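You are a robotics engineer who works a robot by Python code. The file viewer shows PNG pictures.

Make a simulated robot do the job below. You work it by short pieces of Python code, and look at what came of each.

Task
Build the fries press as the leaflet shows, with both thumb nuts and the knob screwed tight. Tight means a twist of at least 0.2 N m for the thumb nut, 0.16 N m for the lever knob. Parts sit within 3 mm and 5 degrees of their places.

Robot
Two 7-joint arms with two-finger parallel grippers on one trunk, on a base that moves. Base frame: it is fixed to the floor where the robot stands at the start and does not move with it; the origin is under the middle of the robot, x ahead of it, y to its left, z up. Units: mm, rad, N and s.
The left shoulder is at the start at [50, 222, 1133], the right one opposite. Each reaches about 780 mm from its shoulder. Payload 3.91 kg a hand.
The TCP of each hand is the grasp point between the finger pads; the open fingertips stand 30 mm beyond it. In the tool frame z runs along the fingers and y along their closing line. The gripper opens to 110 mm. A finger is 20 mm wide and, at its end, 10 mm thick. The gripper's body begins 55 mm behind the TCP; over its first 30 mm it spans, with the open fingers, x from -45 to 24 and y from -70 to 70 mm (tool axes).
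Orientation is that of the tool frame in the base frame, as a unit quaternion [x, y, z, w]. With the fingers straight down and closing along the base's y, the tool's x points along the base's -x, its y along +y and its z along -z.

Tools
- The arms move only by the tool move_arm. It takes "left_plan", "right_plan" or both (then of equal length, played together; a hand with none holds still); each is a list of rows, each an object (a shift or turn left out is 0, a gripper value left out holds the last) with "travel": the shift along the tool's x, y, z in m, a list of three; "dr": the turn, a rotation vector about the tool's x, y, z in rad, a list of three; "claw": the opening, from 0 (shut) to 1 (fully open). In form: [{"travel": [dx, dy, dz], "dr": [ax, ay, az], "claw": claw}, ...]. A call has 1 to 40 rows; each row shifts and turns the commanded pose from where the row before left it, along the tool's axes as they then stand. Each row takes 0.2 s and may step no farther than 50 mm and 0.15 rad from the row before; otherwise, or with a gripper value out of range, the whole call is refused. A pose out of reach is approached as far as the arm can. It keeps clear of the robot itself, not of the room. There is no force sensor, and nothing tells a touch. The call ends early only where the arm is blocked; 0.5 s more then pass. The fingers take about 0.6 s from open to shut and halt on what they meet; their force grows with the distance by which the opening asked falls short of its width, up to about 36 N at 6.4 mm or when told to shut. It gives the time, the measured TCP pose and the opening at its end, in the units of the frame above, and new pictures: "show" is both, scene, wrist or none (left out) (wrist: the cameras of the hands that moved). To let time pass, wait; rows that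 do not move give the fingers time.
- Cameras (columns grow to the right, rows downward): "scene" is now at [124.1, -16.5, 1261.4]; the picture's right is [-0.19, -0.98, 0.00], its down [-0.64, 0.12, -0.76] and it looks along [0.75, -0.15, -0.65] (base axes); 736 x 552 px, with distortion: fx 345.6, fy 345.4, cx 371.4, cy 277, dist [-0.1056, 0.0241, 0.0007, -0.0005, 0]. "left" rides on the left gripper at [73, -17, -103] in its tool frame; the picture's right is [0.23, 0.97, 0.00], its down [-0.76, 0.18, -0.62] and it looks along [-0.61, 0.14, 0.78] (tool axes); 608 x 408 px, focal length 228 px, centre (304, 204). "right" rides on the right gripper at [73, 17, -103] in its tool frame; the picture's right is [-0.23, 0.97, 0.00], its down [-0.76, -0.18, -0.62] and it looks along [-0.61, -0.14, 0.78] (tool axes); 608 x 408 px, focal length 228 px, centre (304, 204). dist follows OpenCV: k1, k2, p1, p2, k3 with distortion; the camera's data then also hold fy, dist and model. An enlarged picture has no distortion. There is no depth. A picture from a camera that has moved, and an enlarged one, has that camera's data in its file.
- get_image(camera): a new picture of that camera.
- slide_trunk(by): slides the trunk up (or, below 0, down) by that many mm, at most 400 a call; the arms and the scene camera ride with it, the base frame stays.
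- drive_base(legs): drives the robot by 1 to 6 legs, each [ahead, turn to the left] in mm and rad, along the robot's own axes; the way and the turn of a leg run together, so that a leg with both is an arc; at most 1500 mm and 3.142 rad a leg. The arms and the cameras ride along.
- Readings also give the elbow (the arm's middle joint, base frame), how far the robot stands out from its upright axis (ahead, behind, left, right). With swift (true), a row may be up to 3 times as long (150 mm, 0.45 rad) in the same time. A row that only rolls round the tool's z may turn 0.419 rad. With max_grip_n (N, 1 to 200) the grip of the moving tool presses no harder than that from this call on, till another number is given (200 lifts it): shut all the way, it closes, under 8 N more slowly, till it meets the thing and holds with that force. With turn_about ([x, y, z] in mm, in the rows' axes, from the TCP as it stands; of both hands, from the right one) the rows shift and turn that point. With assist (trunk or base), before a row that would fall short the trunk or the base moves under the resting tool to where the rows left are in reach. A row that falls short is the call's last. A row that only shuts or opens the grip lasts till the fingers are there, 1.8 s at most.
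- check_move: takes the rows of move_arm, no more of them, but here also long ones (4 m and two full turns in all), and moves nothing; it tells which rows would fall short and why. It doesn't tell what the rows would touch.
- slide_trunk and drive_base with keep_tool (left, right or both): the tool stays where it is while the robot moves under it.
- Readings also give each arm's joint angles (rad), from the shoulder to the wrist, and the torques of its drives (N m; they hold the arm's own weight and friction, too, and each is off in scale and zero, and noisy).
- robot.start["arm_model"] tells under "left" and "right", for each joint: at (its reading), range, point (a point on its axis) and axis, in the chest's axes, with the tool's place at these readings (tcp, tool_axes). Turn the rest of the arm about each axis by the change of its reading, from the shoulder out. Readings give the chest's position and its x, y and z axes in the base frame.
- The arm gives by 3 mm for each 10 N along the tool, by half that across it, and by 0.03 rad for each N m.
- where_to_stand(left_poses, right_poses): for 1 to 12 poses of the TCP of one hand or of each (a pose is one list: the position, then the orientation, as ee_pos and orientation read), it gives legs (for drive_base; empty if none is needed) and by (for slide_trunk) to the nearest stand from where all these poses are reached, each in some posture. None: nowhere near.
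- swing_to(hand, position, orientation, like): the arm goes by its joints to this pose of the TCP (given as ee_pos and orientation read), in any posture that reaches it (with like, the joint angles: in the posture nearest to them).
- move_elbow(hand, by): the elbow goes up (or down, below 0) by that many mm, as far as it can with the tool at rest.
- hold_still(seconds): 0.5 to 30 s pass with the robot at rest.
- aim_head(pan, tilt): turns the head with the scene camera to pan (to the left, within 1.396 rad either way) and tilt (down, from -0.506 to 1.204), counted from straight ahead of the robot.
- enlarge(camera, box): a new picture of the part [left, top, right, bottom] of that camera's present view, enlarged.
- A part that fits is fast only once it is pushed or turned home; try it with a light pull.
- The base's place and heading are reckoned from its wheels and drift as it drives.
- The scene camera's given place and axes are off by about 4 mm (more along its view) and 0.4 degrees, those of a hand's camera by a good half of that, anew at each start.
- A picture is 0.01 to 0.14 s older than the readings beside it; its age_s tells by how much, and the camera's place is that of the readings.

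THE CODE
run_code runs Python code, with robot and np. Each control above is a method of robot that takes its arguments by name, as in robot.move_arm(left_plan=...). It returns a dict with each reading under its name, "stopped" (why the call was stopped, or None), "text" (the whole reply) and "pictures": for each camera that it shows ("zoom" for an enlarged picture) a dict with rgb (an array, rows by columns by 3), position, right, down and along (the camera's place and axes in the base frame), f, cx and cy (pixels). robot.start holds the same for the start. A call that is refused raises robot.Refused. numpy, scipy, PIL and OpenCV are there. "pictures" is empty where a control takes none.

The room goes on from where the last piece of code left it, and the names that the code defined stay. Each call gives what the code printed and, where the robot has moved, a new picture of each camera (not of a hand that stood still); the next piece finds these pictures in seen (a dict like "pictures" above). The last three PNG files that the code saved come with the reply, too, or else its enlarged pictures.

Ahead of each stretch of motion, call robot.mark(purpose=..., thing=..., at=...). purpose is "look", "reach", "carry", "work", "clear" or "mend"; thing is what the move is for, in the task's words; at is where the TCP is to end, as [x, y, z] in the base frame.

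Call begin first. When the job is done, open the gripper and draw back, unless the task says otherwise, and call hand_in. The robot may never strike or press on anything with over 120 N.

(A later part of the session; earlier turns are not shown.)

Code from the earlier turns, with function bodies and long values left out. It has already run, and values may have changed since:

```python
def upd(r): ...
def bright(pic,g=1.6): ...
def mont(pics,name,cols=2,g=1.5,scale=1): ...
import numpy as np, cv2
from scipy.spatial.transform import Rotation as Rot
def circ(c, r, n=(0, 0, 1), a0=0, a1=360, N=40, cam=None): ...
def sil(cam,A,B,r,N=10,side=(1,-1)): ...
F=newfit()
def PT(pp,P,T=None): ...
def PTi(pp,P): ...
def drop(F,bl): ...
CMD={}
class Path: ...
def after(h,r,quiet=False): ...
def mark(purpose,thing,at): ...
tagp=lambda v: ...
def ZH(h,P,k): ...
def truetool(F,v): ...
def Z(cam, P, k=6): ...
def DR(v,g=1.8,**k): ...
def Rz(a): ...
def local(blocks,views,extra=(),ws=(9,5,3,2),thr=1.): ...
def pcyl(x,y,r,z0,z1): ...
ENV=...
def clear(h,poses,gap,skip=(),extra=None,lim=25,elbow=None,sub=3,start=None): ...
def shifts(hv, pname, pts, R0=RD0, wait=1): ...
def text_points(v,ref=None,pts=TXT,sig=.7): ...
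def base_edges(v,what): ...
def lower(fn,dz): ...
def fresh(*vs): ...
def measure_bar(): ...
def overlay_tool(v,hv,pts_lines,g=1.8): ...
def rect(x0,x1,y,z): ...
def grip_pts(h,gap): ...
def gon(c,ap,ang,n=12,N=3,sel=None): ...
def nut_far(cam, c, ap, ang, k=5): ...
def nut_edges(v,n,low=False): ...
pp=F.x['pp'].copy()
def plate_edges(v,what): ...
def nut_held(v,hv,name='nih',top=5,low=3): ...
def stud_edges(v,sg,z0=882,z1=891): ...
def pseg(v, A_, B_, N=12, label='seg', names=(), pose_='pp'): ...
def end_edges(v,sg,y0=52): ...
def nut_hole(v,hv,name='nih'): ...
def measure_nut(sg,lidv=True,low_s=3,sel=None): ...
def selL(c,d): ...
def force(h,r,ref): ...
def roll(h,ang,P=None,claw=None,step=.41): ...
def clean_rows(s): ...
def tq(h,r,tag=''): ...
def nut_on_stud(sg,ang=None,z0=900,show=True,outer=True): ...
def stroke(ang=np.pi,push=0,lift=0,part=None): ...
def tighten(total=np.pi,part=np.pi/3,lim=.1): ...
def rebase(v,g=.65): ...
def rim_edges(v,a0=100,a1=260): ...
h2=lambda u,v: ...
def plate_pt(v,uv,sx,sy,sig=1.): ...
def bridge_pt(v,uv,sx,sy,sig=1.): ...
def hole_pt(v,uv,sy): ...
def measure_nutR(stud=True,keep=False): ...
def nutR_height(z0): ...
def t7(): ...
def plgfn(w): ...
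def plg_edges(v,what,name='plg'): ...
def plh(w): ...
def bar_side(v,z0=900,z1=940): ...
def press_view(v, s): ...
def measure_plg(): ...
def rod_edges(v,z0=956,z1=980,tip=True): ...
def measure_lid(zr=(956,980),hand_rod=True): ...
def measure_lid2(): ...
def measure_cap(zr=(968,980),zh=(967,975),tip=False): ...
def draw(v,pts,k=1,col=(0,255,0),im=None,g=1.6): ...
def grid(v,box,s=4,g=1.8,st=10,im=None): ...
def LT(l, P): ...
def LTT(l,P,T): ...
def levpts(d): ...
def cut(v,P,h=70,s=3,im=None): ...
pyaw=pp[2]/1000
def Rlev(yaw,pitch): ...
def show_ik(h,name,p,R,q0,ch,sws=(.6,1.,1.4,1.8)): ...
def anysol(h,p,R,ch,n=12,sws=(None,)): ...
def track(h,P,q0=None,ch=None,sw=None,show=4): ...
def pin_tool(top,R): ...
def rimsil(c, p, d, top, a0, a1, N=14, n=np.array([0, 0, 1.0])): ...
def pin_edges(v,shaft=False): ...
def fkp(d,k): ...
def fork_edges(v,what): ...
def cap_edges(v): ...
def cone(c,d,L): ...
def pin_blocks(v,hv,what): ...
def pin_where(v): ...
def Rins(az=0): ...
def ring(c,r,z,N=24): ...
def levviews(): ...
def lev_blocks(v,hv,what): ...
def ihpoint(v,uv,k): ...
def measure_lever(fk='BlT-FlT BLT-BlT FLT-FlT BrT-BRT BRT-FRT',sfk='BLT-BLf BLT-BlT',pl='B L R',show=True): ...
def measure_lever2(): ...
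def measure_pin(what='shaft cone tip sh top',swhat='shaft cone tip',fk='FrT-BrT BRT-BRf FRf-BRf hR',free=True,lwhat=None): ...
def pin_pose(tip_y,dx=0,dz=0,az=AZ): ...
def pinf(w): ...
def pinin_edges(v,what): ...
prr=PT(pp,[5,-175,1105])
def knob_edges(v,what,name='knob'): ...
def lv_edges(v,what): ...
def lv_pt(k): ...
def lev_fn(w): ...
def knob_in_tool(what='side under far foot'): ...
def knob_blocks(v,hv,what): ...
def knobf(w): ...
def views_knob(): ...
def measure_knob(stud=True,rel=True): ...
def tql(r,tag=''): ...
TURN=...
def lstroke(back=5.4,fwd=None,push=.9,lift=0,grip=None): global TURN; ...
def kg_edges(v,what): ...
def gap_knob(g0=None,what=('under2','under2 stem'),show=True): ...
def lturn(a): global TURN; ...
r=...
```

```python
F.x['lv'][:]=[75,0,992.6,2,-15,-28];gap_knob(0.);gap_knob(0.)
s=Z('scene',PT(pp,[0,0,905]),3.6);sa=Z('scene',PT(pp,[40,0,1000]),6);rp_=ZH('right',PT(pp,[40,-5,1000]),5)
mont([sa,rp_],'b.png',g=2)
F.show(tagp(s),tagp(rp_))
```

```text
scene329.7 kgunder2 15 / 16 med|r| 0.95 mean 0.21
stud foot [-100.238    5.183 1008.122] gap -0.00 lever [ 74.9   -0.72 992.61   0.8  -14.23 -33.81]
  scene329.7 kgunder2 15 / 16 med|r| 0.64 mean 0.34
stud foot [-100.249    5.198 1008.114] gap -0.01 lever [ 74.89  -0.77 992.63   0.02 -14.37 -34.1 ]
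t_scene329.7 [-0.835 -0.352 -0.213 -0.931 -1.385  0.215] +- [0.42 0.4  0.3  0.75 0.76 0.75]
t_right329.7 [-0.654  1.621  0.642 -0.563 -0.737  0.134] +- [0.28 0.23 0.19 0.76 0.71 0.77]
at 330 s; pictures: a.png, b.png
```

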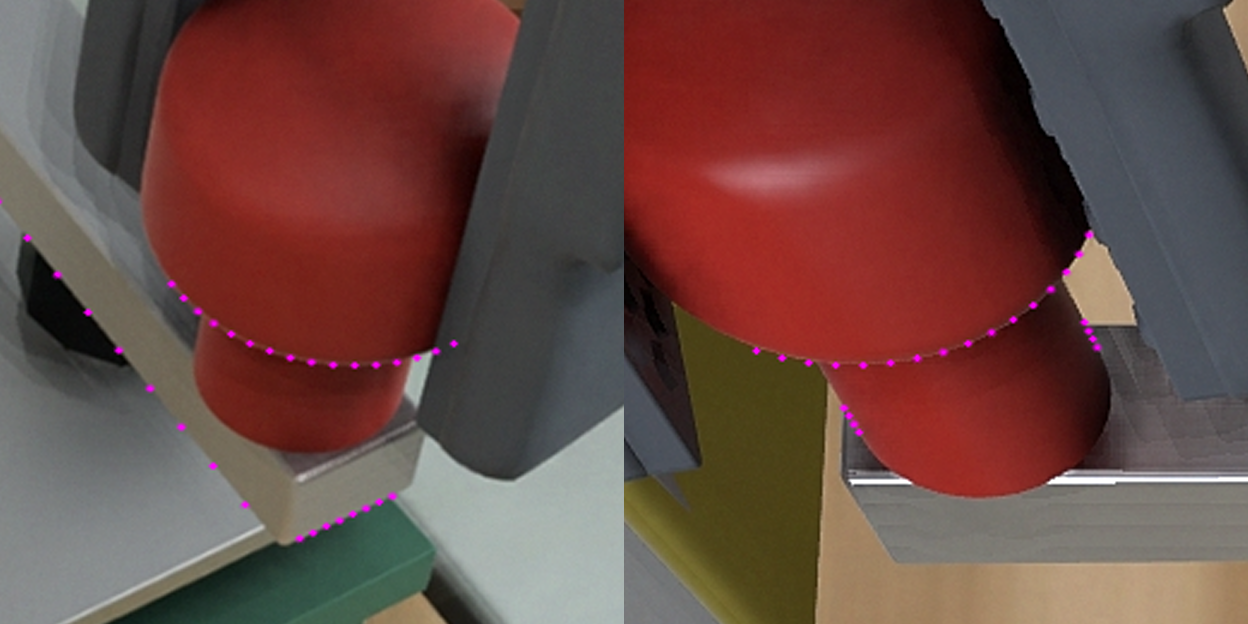

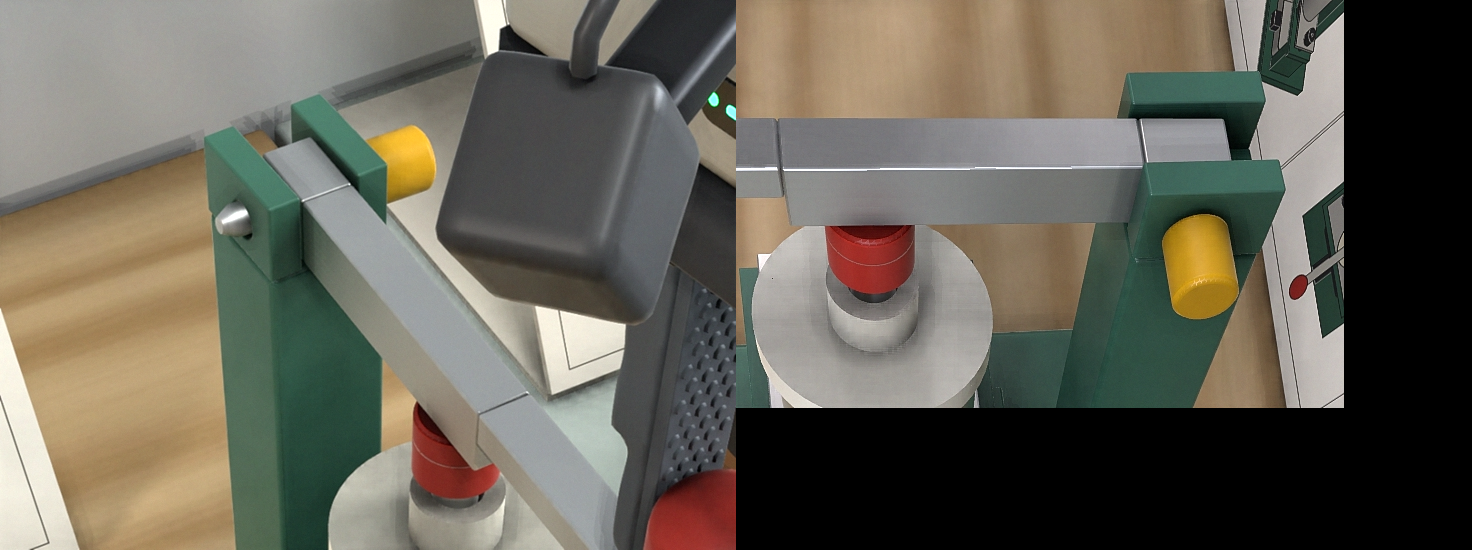

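```python
mark('mend','lever',CMD['left'][0]+Rz(pyaw).apply([0,-5,0]))
P=Path('left');p0,R0_=CMD['left']
P.P.append((p0,R0_*Rot.from_rotvec([0,0,-.008]),0))
for k in (.5,1): P.P.append((p0+Rz(pyaw).apply([.2,-5.,-.3])*k,R0_*Rot.from_rotvec([0,0,-.008-.025*k]),None))
r=P.wait().go(quiet=True,max_grip_n=9);tql(r)
```

```text
t 330.9 pos [-100.6   -5.6 1050.2] cmd [-100.8   -4.7 1049.8] lag [-3.  2.  1.] q7 -2.644 tq7 -0.24 gap 30.6 F [0.1 0.7 0.8]
at 331 s; pictures: scene, left
```

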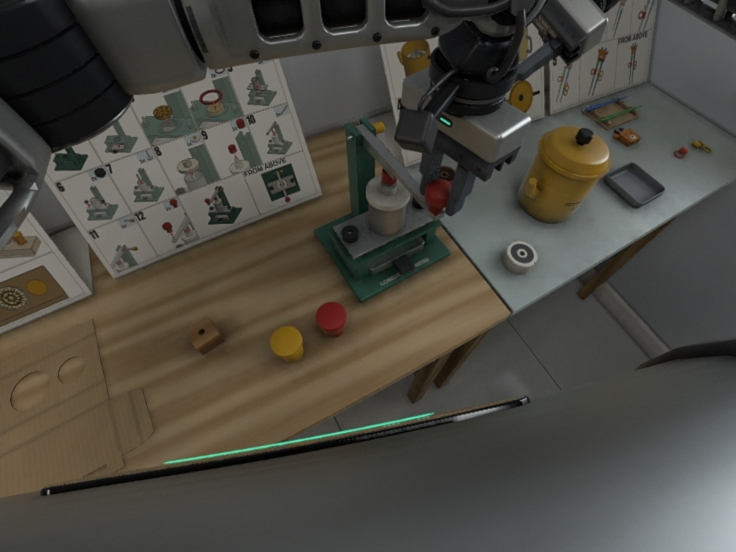

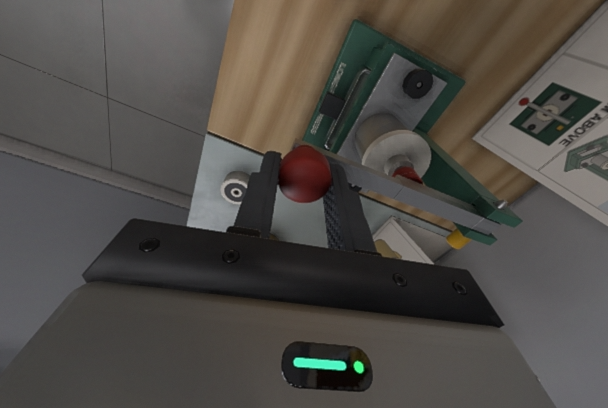

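```python
F.x['lv'][:]=[75,-.5,992.6,2,-15,-5];gap_knob(0.);gap_knob(0.)
def check_pin():
    sa=Z('scene',PT(pp,[75,-5,1000]),6);rp_=ZH('right',PT(pp,[75,-15,1005]),6)
    drop(F,[b for b in F.blocks if 'pinin' in b['names']]);F.par('pinin',[75.17,-35.,1001.2],[.4,5,.4])
    b=pinin_edges(sa,'cone top')+pinin_edges(rp_,'sh top')
    for k in (8,4,2): F.snap(k,b,1.);F.solve(['pinin'],b)
    F.report(b,lim=.5);F.show('pinin');print('shoulder at %.2f'%(F.x['pinin'][1]+F.x['pind'][1]),'(was -16.1 when pressed home)')
    return [cut(x,PT(pp,[75,-5,1000]),120,2.6) for x in (sa,rp_)]
mont(check_pin(),'b.png')
```

```text
right330.9 kgunder2 16 / 16 med|r| 0.50 mean 0.08
stud foot [-100.734    0.185 1008.36 ] gap -0.13 lever [ 74.51  -0.98 992.92   3.32 -14.63  -6.95]
stud foot [-100.757    0.183 1008.369] gap -0.12 lever [ 74.49  -0.99 992.95   4.4  -14.77  -7.1 ]
  scene330.9 pincone 8 / 8 med|r| 0.59 mean -0.38
  scene330.9 pintop 0 / 8 med|r| 0.00 mean 0.00
  right330.9 pinsh 8 / 8 med|r| 0.83 mean -0.71
  right330.9 pintop 8 / 8 med|r| 0.69 mean -0.60
pinin [  75.7    -36.149 1001.017] +- [0.15 0.11 0.12]
shoulder at -17.80 (was -16.1 when pressed home)
at 331 s; pictures: a.png, b.png
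```

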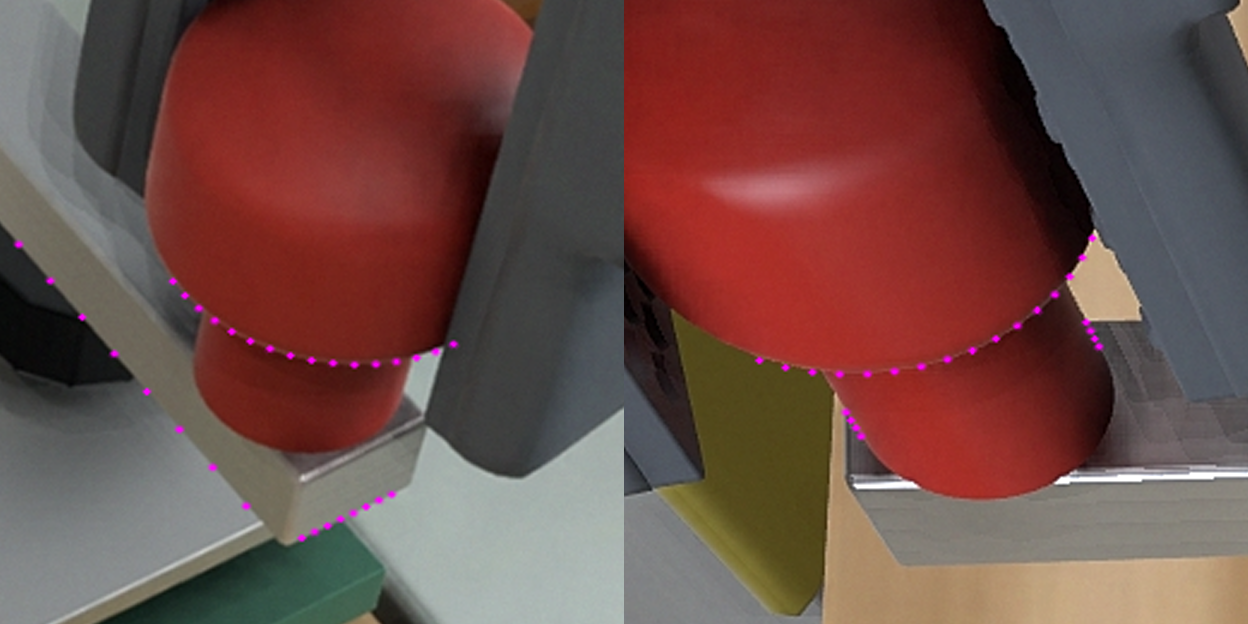

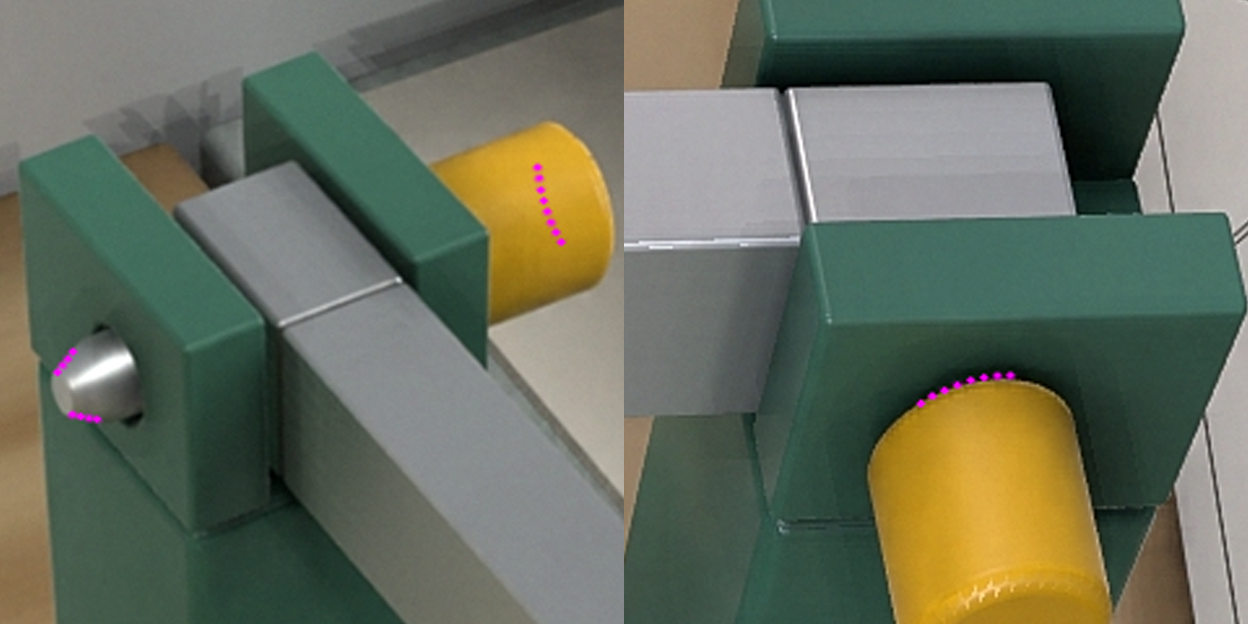

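```python
vr=ZH('right',PT(pp,[0,-10,890]),3.5);pt,Rt=truetool(F,vr);pc,Rc=CMD['right'];print(pt-pc)
EDGE=np.array([9.7,0,29.7])
def edge_at(y): return PT(pp,[75.3,y,1001.])-Rt.apply(EDGE)+(pc-pt)*.7
P=Path('right').curve(edge_at(-43),Rc,v0=(15,10,-10),v1=Rz(pyaw).apply([0,-45,20]),claw=0.,step=40)
track('right',P.P,show=2);clear('right',P.P,0,start=CMD['right'],lim=30);P.check()
mark('mend','pin',edge_at(-34))
r=P.wait().go(max_grip_n=200);ref=r
```

```text
[-0.402  0.21  -0.262]
0 [ 866. -736. 1095.] e 0.000 [ 1.5   0.87 -1.46  1.03  2.42 -1.54  1.23] marg 0.45 elbow [ 570. -863. 1207.] d 530 [(162, 'oilpot')]
2 [ 894. -691. 1052.] e 0.000 [ 1.43  0.74 -1.48  0.98  2.4  -1.43  1.21] marg 0.46 elbow [ 597. -840. 1188.] d 535 [(125, 'oilpot')]
4 [ 904. -643. 1018.] e 0.000 [ 1.37  0.67 -1.5   1.01  2.39 -1.31  1.23] marg 0.48 elbow [ 611. -824. 1172.] d 532 [(107, 'oilpot')]
5 [ 903. -633. 1012.] e 0.000 [ 1.36  0.66 -1.5   1.04  2.38 -1.27  1.24] marg 0.48 elbow [ 611. -823. 1169.] d 528 [(106, 'oilpot')]
clearance: finger-pinhead 8 (row 5), finger-post 25 (row 5)
6 rows: every row is in reach
t 332.5 right [ 901.548 -633.679 1011.3  ] err [-1.8 -1.1 -0.8] [-1.  1. -3.] gap 0.2 
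  q [1.342, 0.663, -1.501, 1.031, 2.384, -1.271, 1.218] tq [14.0, 1.25, 5.22, 0.31, 0.7, 0.0, -0.06] elbow [612.4, -824.7, 1171.1] chest z 1226.8 stopped: None
at 333 s; pictures: scene, right, 1043_zoom.png
```

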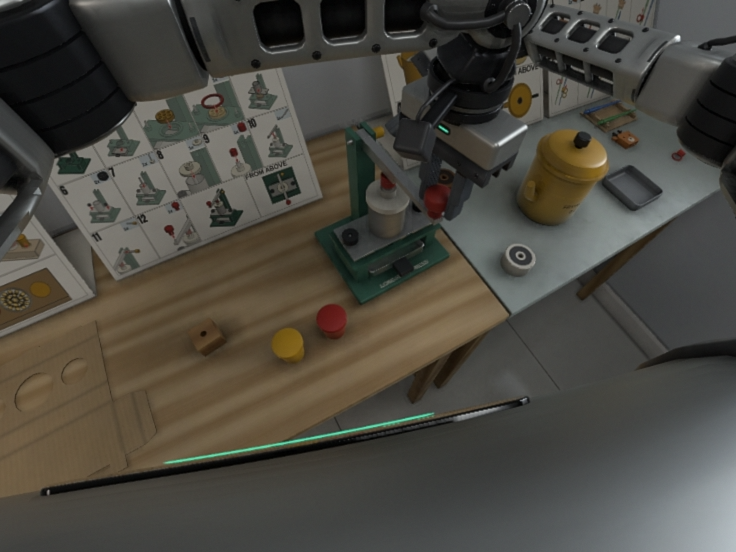

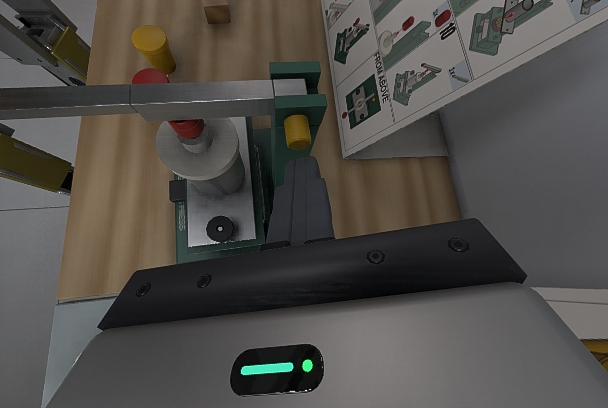

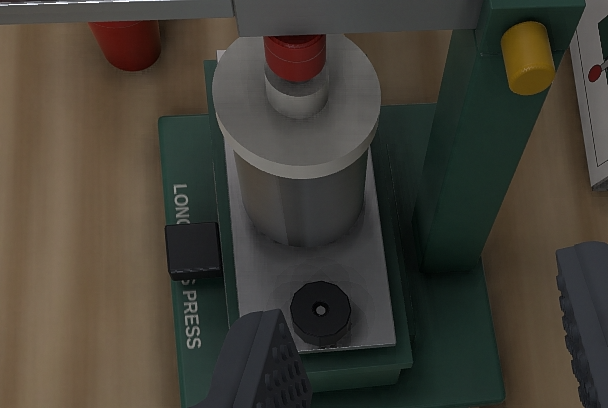

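```python
def right_at_fork():
    vf=ZH('right',PT(pp,[75,-20,1003]),4);s=Z('scene',PT(pp,[0,0,905]),3.6);sa=Z('scene',PT(pp,[75,-15,1000]),6);vp=ZH('right',PT(pp,[0,-10,890]),2.2);fresh(vf,s)
    ne=fork_edges(sa,'BLT-BLf BrT-BRT BlT-FlT')+text_points(s)+plate_edges(s,'F')+fork_edges(vf,'FrT-BrT BRT-BRf BLT-BlT BrT-BRT')+plate_edges(vp,'B R')
    local(ne,[vf,s],[],ws=(10,5,2));F.report(ne,lim=.8)
    p,R=truetool(F,vf);print('edge',PTi(pp,p+R.apply(EDGE)));mont([DR(vf,2.2),cut(sa,PT(pp,[75,-15,1000]),150,2)],'a.png');return vf
vf=right_at_fork()
```

```text
right332.5 fkBLT-BlT 0 / 8 med|r| 0.00 mean 0.00
edge [  73.936  -44.675 1000.462]
at 333 s; pictures: a.png
```

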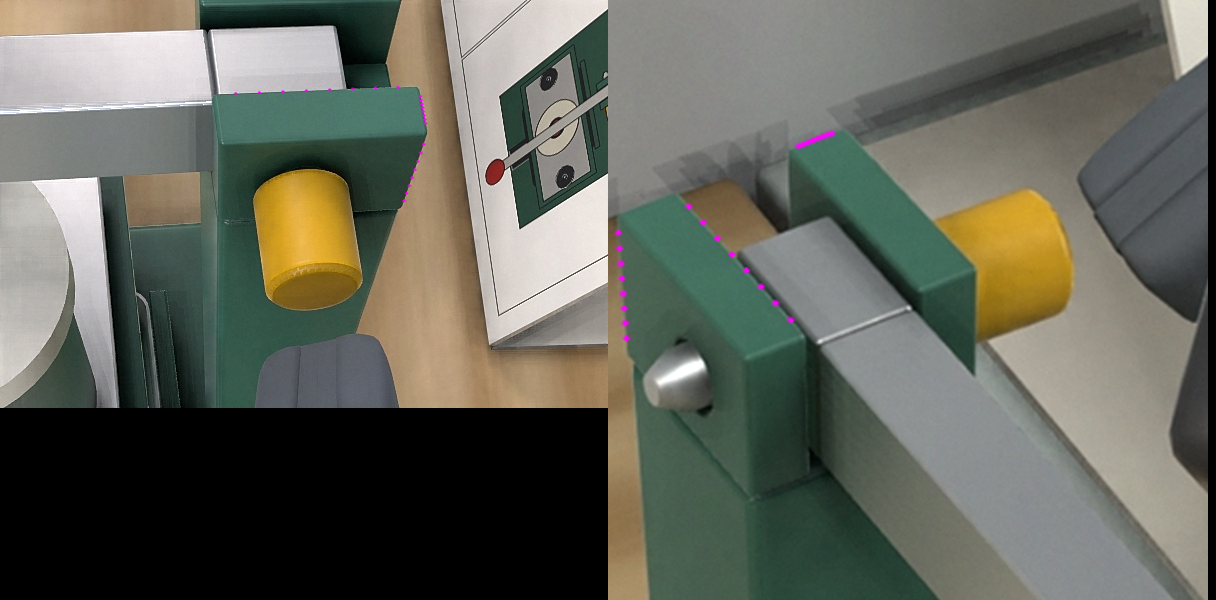

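```python
P=Path('right')
for d in ([.8,6,.3],[0,3.5,0],[0,2.7,0]): P.by(Rz(pyaw).apply(d),n=1)
r=P.wait().go(quiet=True);print(np.round(Rz(-pyaw).apply(force('right',r,ref)),1));tql(r)
```

```text
[ 0.1 -4.   0.7]
 t 333.4 pos [-100.7   -5.9 1049.7] cmd [-100.8   -4.7 1049.8] lag [-5.  3. -2.] q7 -2.642 tq7 -0.19 gap 30.6 F [-0.   0.1  1.9]
at 333 s; pictures: scene, right
```

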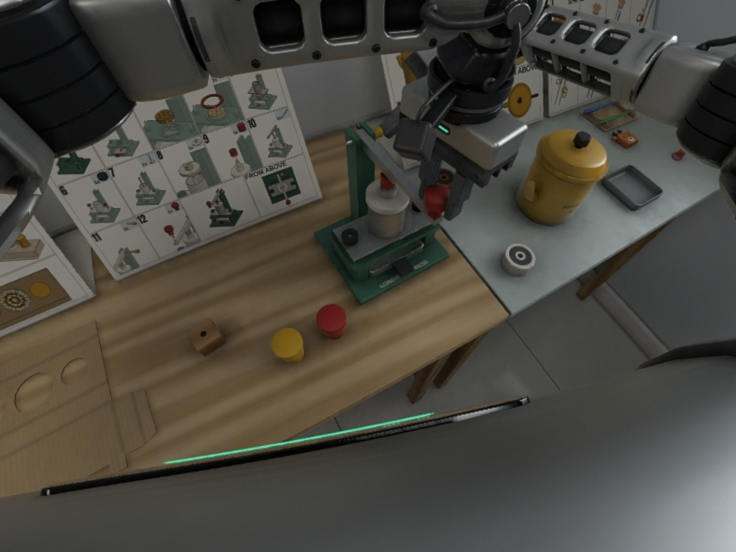

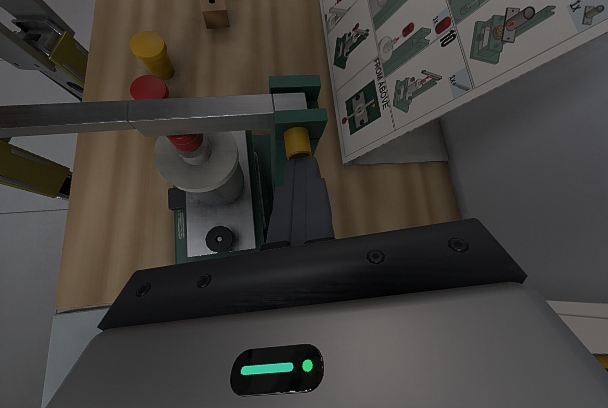

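```python
vf=right_at_fork()
sa=Z('scene',PT(pp,[75,-5,1000]),6)
drop(F,[b for b in F.blocks if 'pinin' in b['names']]);F.par('pinin',[75.17,-34.6,1001.2],[.3,5,.3])
b=pinin_edges(sa,'cone')+pinin_edges(vf,'sh')
for k in (8,4,2): F.snap(k,b,1.);F.solve(['pinin'],b)
F.report(b,lim=.5);F.show('pinin');print('shoulder at %.2f'%(F.x['pinin'][1]+F.x['pind'][1]))
mont([cut(sa,PT(pp,[75,-5,1000]),120,3),DR(vf,2.2)],'a.png')
```

```text
right333.4 fkBLT-BlT 0 / 8 med|r| 0.00 mean 0.00
edge [  75.161  -34.872 1001.104]
  scene333.4 pincone 8 / 8 med|r| 0.63 mean -0.44
  right333.4 pinsh 8 / 8 med|r| 0.62 mean -0.24
pinin [  75.456  -35.184 1001.09 ] +- [0.17 0.1  0.13]
shoulder at -16.84
at 333 s; pictures: a.png
```

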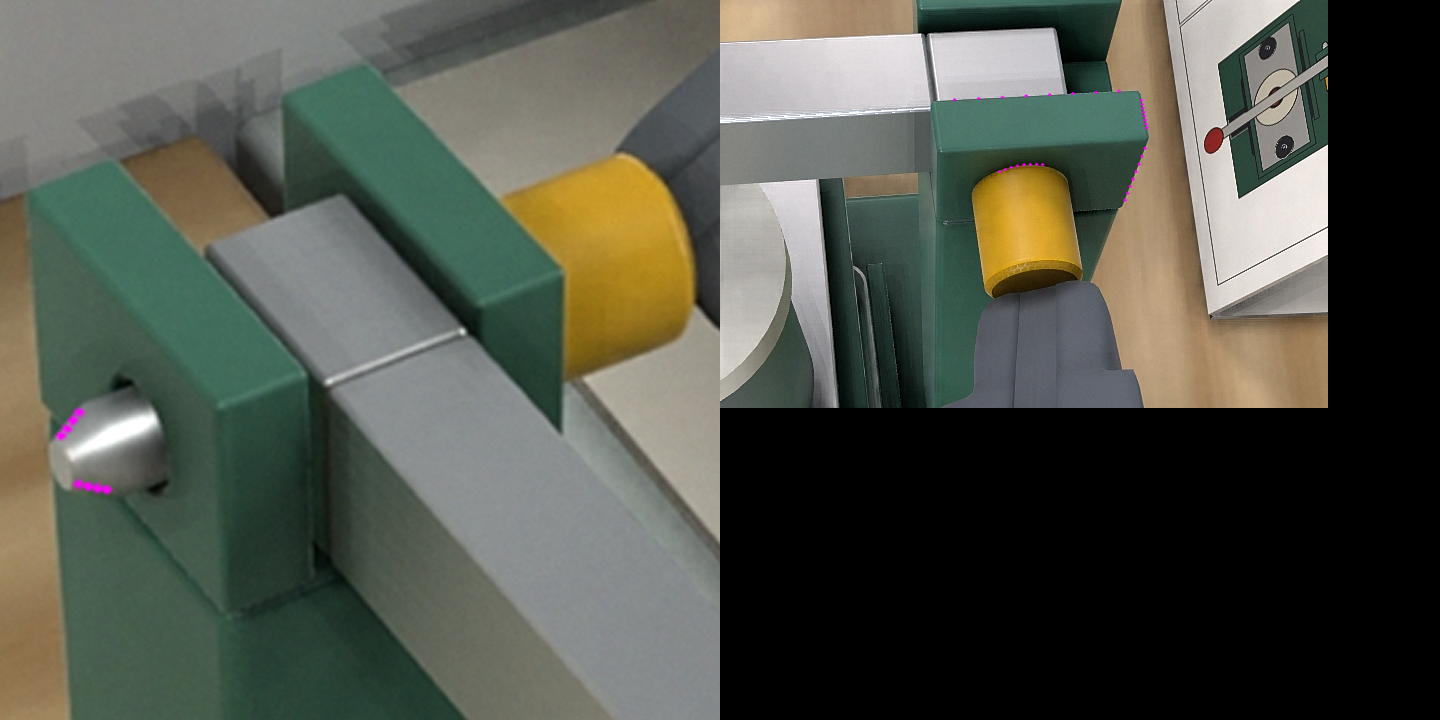

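```python
Rc=CMD['right'][1]
PR=Path('right').by(Rz(pyaw).apply([0,-12,2]),n=1).curve(prr,Rc,v0=Rz(pyaw).apply([0,-40,15]),v1=(20,15,-10),ease=(0,1),claw=1.)
clear('right',PR.P,110,start=(PR.P[0][0],Rc),lim=40)
PL_=Path('left').wait(1).grip(52/110).wait(len(PR.P)-2)
mark('clear','pin',prr)
r=upd(robot.move_arm(left_plan=PL_.rows(),right_plan=PR.rows()));CMD['right']=PR.end;after('right',r);tql(r)
```

```text
clearance: finger-lidOn 30 (row 0), finger-lever 34 (row 0), finger-cap 35 (row 0), finger-barrel 35 (row 0), finger-boss 37 (row 0), finger-rod 39 (row 0)
t 335.1 right [ 856.055 -747.822 1104.5  ] err [-0.3 -1.9 -0.5] [-4. -1. -1.] gap 110.1 
  q [1.456, 0.909, -1.41, 1.056, 2.391, -1.559, 1.222] tq [13.06, 1.37, 5.05, 0.5, 0.77, 0.06, -0.01] elbow [559.2, -868.9, 1214.6] chest z 1234.4 stopped: None
 t 335.1 pos [-100.6   -5.5 1049.7] cmd [-100.8   -4.7 1049.8] lag [ 2. -4. -2.] q7 -2.642 tq7 -0.09 gap 52.4 F [-0.6 -0.3 -0.4]
at 335 s; pictures: scene, right, left
```

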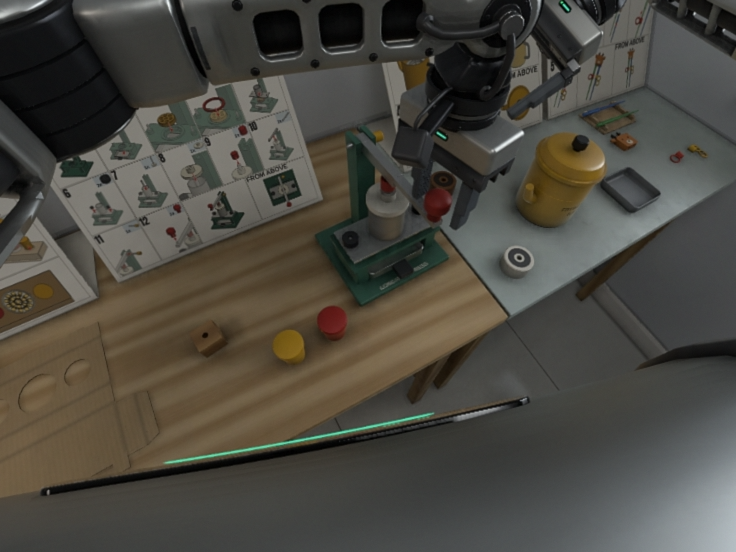

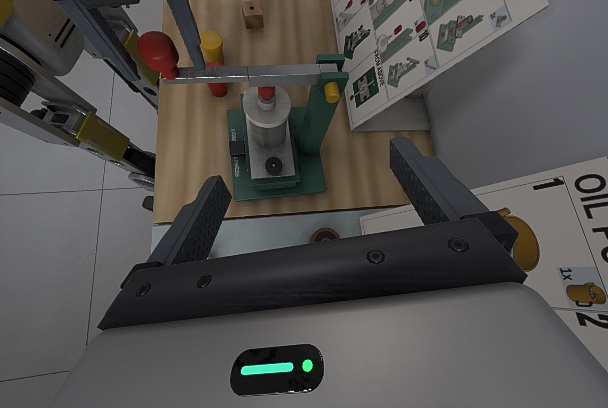

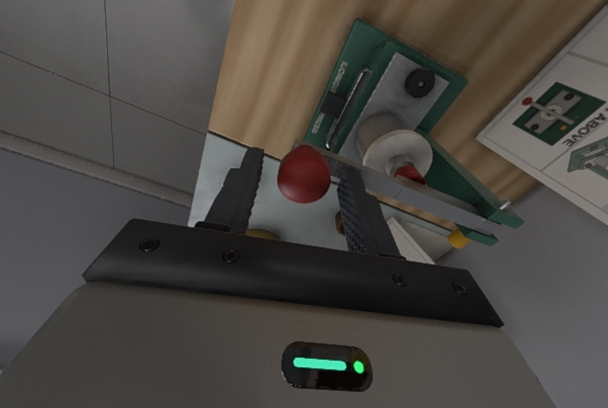

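```python
gap_knob(0.);gap_knob(0.);mont(check_pin(),'b.png')
```

```text
stud foot [-100.916    0.032 1008.084] gap -0.12 lever [ 74.32  -0.88 992.6    7.27 -14.4   -5.91]
  scene335.1 kgunder2 16 / 16 med|r| 0.86 mean 0.52
stud foot [-100.924    0.028 1008.092] gap -0.11 lever [ 74.31  -0.87 992.59   8.89 -14.28  -5.95]
  scene335.1 pincone 8 / 8 med|r| 0.97 mean -0.61
  scene335.1 pintop 0 / 8 med|r| 0.00 mean 0.00
  right335.1 pinsh 7 / 8 med|r| 0.97 mean -0.50
  right335.1 pintop 6 / 8 med|r| 1.29 mean -0.43
pinin [  75.975  -35.127 1001.184] +- [0.17 0.13 0.14]
shoulder at -16.78 (was -16.1 when pressed home)
at 335 s; pictures: a.png, b.png
```

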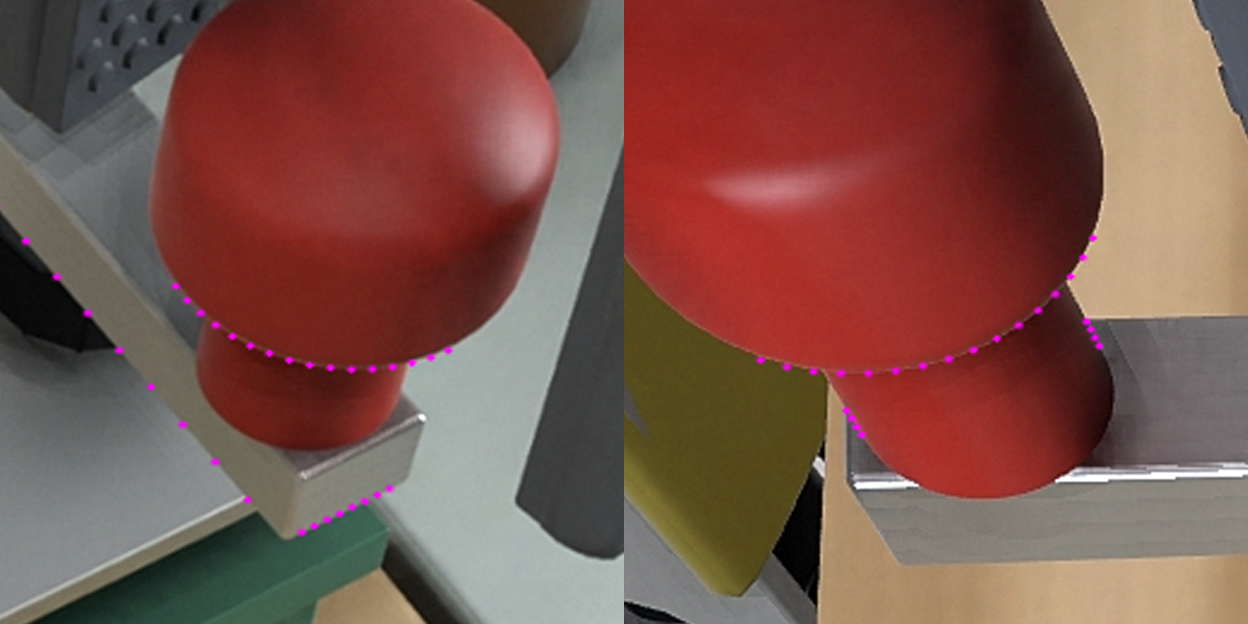

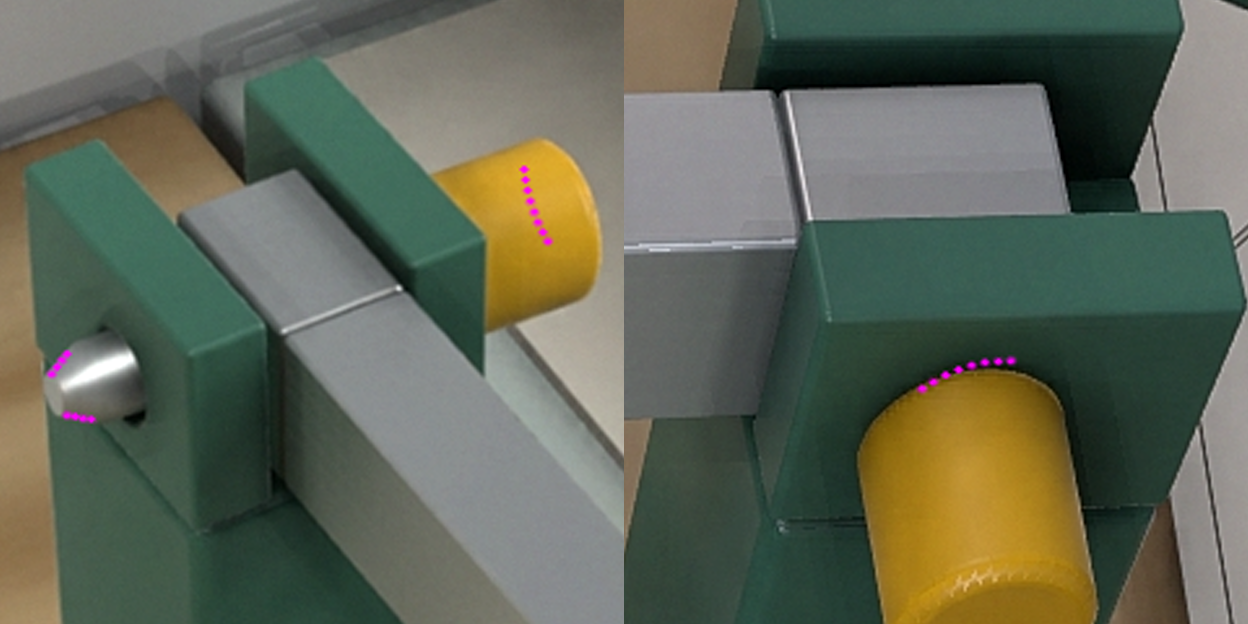

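```python
ENV['knobOn']=pcyl(-100.9,0,16,1008,1047)
p0,R0_=CMD['left'];Rr=R0_*Rot.from_rotvec([0,0,-1.0]);pr=np.array([740,-300,1150.])
P=Path('left').by([0,0,12],n=1).by([0,0,28],n=1).curve(pr,Rr,v0=(0,20,60),v1=(0,-100,0),rspan=(.1,1.),claw=1.,ease=(0,1))
track('left',P.P,show=3);clear('left',P.P[:2],52,start=CMD['left'],lim=30,skip=('lstud',));clear('left',P.P[2:],110,start=P.P[1][:2],lim=30,skip=('lstud',));P.check()
mark('clear','lever knob',pr)
r=P.go(max_grip_n=200)
```

```text
0 [ 721. -598. 1062.] e 0.000 [ 1.61 -0.22 -1.55  1.33 -1.54  1.59 -2.64] marg 0.18 elbow [ 745. -310. 1245.] d 485 [(157, 'knobOn')]
3 [ 726. -536. 1132.] e 0.000 [ 1.71 -0.01 -1.43  1.56 -1.43  1.71 -2.43] marg 0.30 elbow [ 763. -253. 1280.] d 444 [(233, 'knobOn')]
6 [ 735. -421. 1148.] e 0.000 [ 1.73  0.37 -1.39  1.92 -1.34  1.74 -2.03] marg 0.26 elbow [ 769. -139. 1284.] d 368 [(298, 'knobOn')]
9 [ 740. -314. 1150.] e 0.000 [ 1.74  0.75 -1.36  2.15 -1.28  1.77 -1.8 ] marg 0.24 elbow [ 733.  -32. 1278.] d 314 [(338, 'wall')]
10 [ 740. -300. 1150.] e 0.000 [ 1.74  0.8  -1.36  2.17 -1.28  1.77 -1.78] marg 0.23 elbow [ 725.  -19. 1276.] d 308 [(344, 'wall')]
clearance: finger-knobOn 9 (row 0), finger-handle 14 (row 0)
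clearance: 
11 rows: every row is in reach
t 337.7 left [ 739.334 -300.232 1149.2  ] err [-0.7 -0.2 -0.8] [ 4.  4. -2.] gap 109.9 
  q [1.721, 0.803, -1.358, 2.18, -1.292, 1.768, -1.775] tq [14.18, -0.44, 6.29, -2.07, 0.0, 0.01, -0.09] elbow [728.8, -19.1, 1272.9] chest z 1238.8 stopped: None
at 338 s; pictures: scene, left
```

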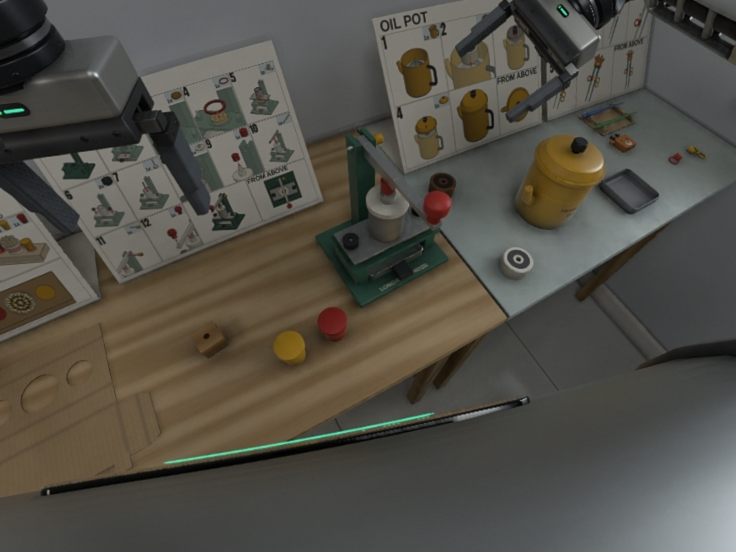

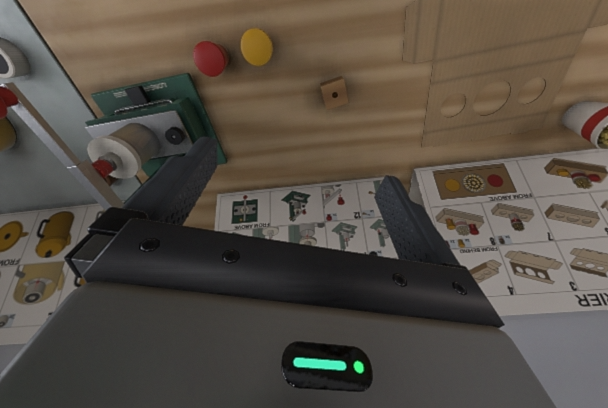

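```python
gap_knob(0.,show=False)
s=Z('scene',PT(pp,[-10,0,930]),3.0);sc=Z('scene',PT(pp,[0,0,965]),6);rc=ZH('right',PT(pp,[0,0,965]),6);st=Z('scene',PT(pp,[-35,0,850]),5);rP=ZH('right',PT(pp,[-10,0,930]),2.4)
drop(F,[b for b in F.blocks if 'capp' in b['names']]);F.par('capp',PT(pp,[-.5,0,991.9]),[3,3,.3])
nc=[F.edge(x,['capp','capd'],lambda c,p,d:circ(p-[0,0,d[1]],d[0],a0=-60,a1=60,N=12,cam=c),label='capFoot') for x in (sc,rc)]+[F.edge(x,['capp','capd'],lambda c,p,d:sil(c,p-[0,0,9],p-[0,0,d[1]-1],d[0],N=5),label='capSide') for x in (sc,rc)]
for w in (10,5,2): F.snap(w,nc,1.);F.solve(['capp'],nc)
print('cap top',PTi(pp,F.x['capp']))
nl=[F.edge(x,['lid2','lidd'],lambda c,p,d:circ(p-[0,0,d[3]],d[2],a0=-60,a1=60,N=32,cam=c),label='lidTop') for x in (sc,rc)]
for w in (8,4,2): F.snap(w,nl,1.);F.solve(['lid2'],nl)
print('lid',PTi(pp,F.x['lid2']));F.show(tagp(s),tagp(rP))
lf=robot.enlarge(camera='scene',box=[196,160,310,240])['pictures']['zoom']
mont([s,rP,st,lf],'a.png',g=1.8);mont([DR(sc),DR(rc)],'b.png')
```

```text
scene337.7 kgunder2 16 / 16 med|r| 0.65 mean 0.36
  right337.7 kgunder2 15 / 16 med|r| 0.54 mean 0.06
stud foot [-100.964    0.058 1007.941] gap 0.02 lever [ 74.29  -0.88 992.62   9.86 -15.3   -6.3 ]
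cap top [ -0.755   0.877 991.624]
lid [ -0.95    0.284 965.962]
t_scene337.7 [-0.836 -0.252 -0.188 -0.812 -1.495  0.014] +- 
t_right337.7 [ 0.253  1.232 -0.073 -0.886  0.774  1.565] +-
at 338 s; pictures: a.png, b.png
```

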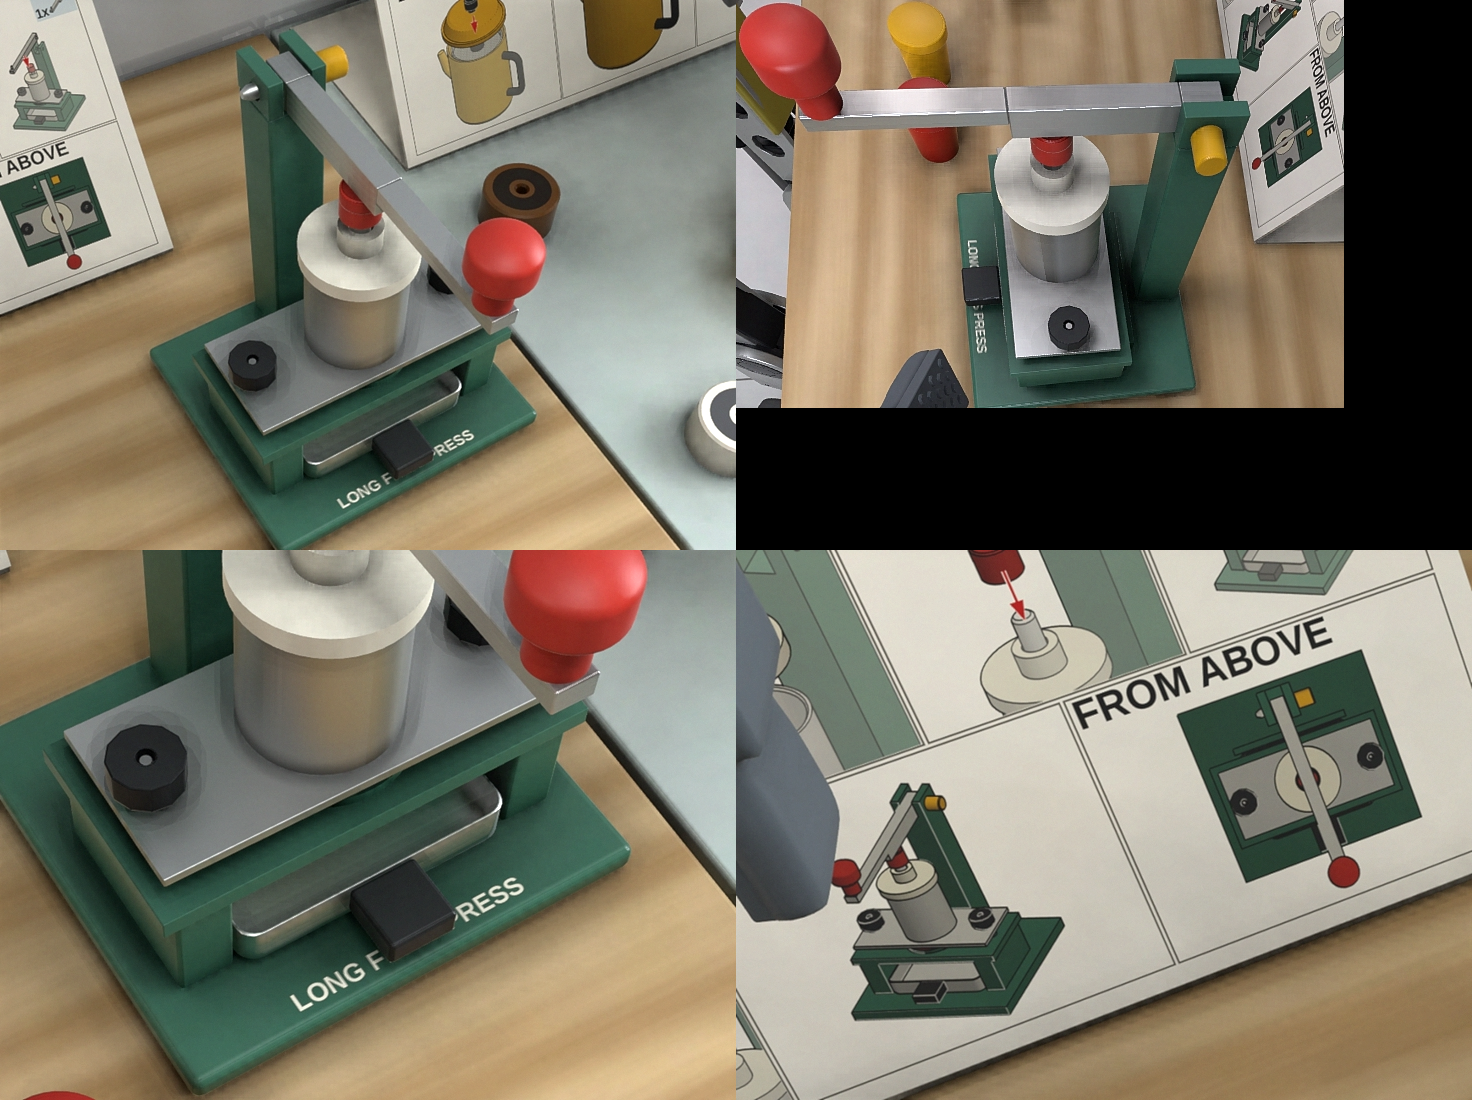

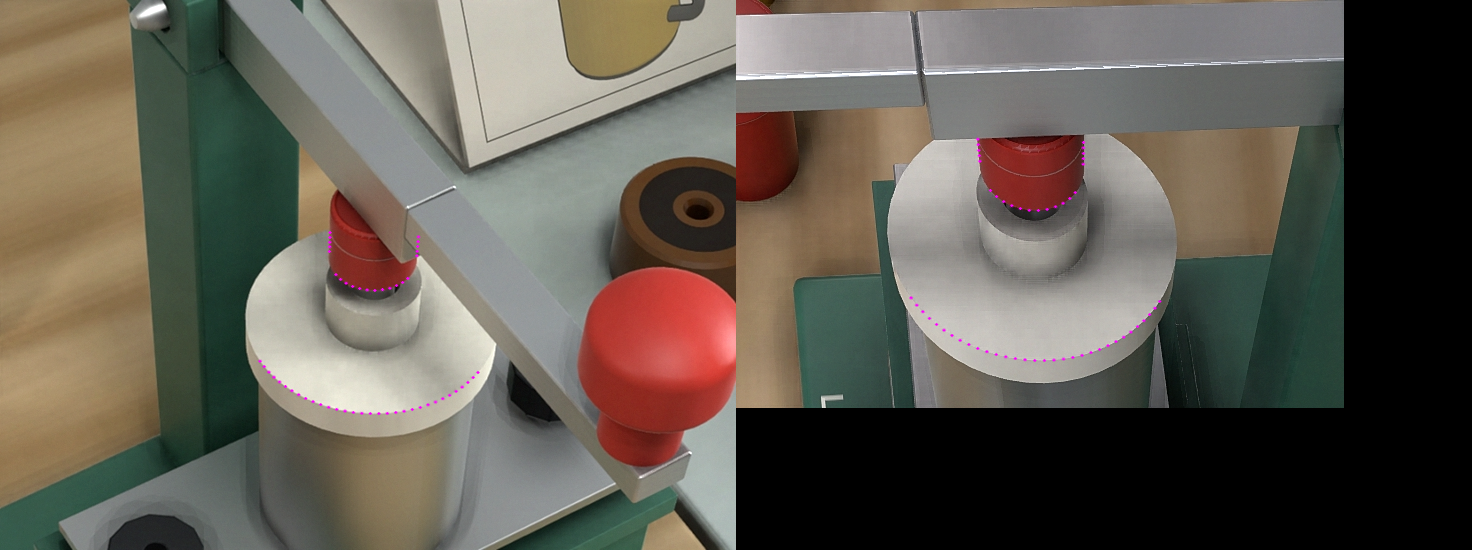

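```python
r=upd(robot.hold_still(seconds=3))
```

```text
at 341 s; pictures: scene
```

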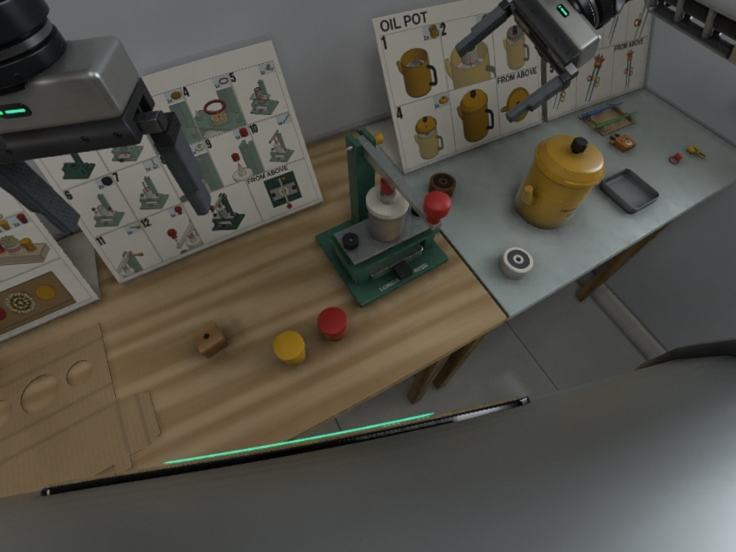

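```python
gap_knob(0.,show=False);ims=check_pin()
a=ZH('left',[740,60,800],1.6);b=Z('scene',[700,-330,820],2.5)
mont([bright(a,1.7),bright(b,1.7)],'a.png')
```

```text
scene340.7 kgunder2 16 / 16 med|r| 0.68 mean 0.35
  right340.7 kgunder2 15 / 16 med|r| 0.59 mean 0.09
stud foot [-100.967    0.122 1007.898] gap 0.01 lever [ 74.29  -0.89 992.64  10.22 -15.67  -6.74]
  scene340.7 pincone 8 / 8 med|r| 0.73 mean -0.67
  scene340.7 pintop 0 / 8 med|r| 0.00 mean 0.00
  right340.7 pinsh 7 / 8 med|r| 0.95 mean -0.44
  right340.7 pintop 6 / 8 med|r| 1.10 mean -0.34
pinin [  75.943  -35.041 1001.046] +- [0.17 0.12 0.13]
shoulder at -16.69 (was -16.1 when pressed home)
at 341 s; pictures: a.png
```

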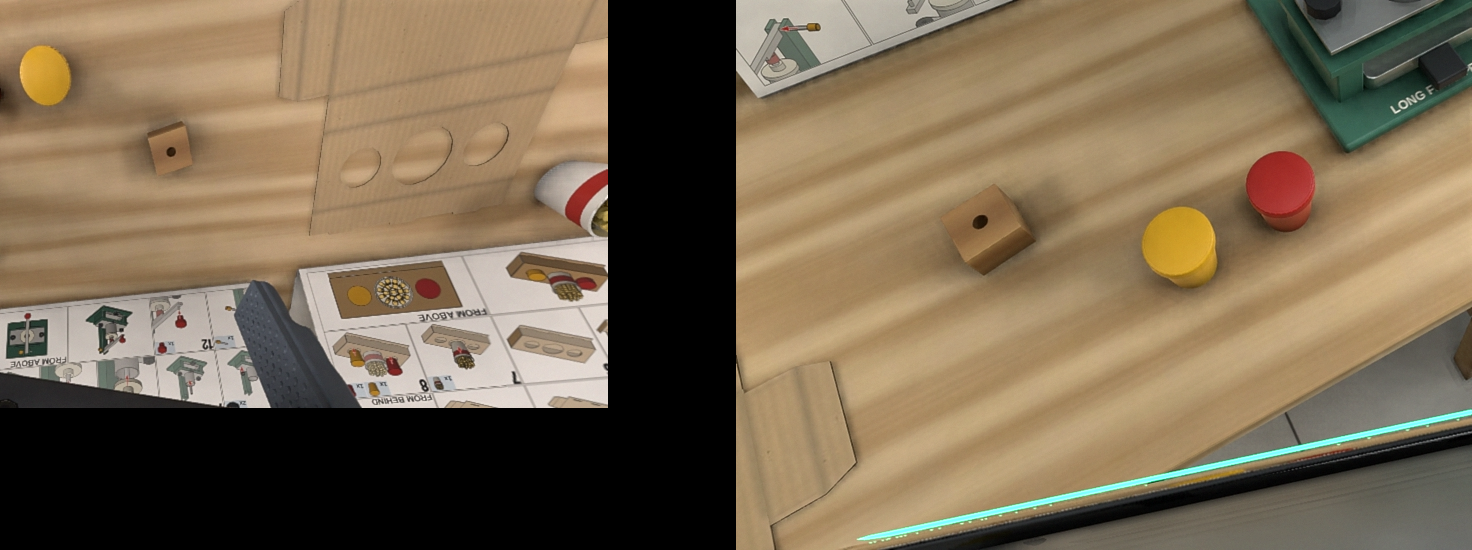

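Request:
hand_in()

```text
Handed in.
```

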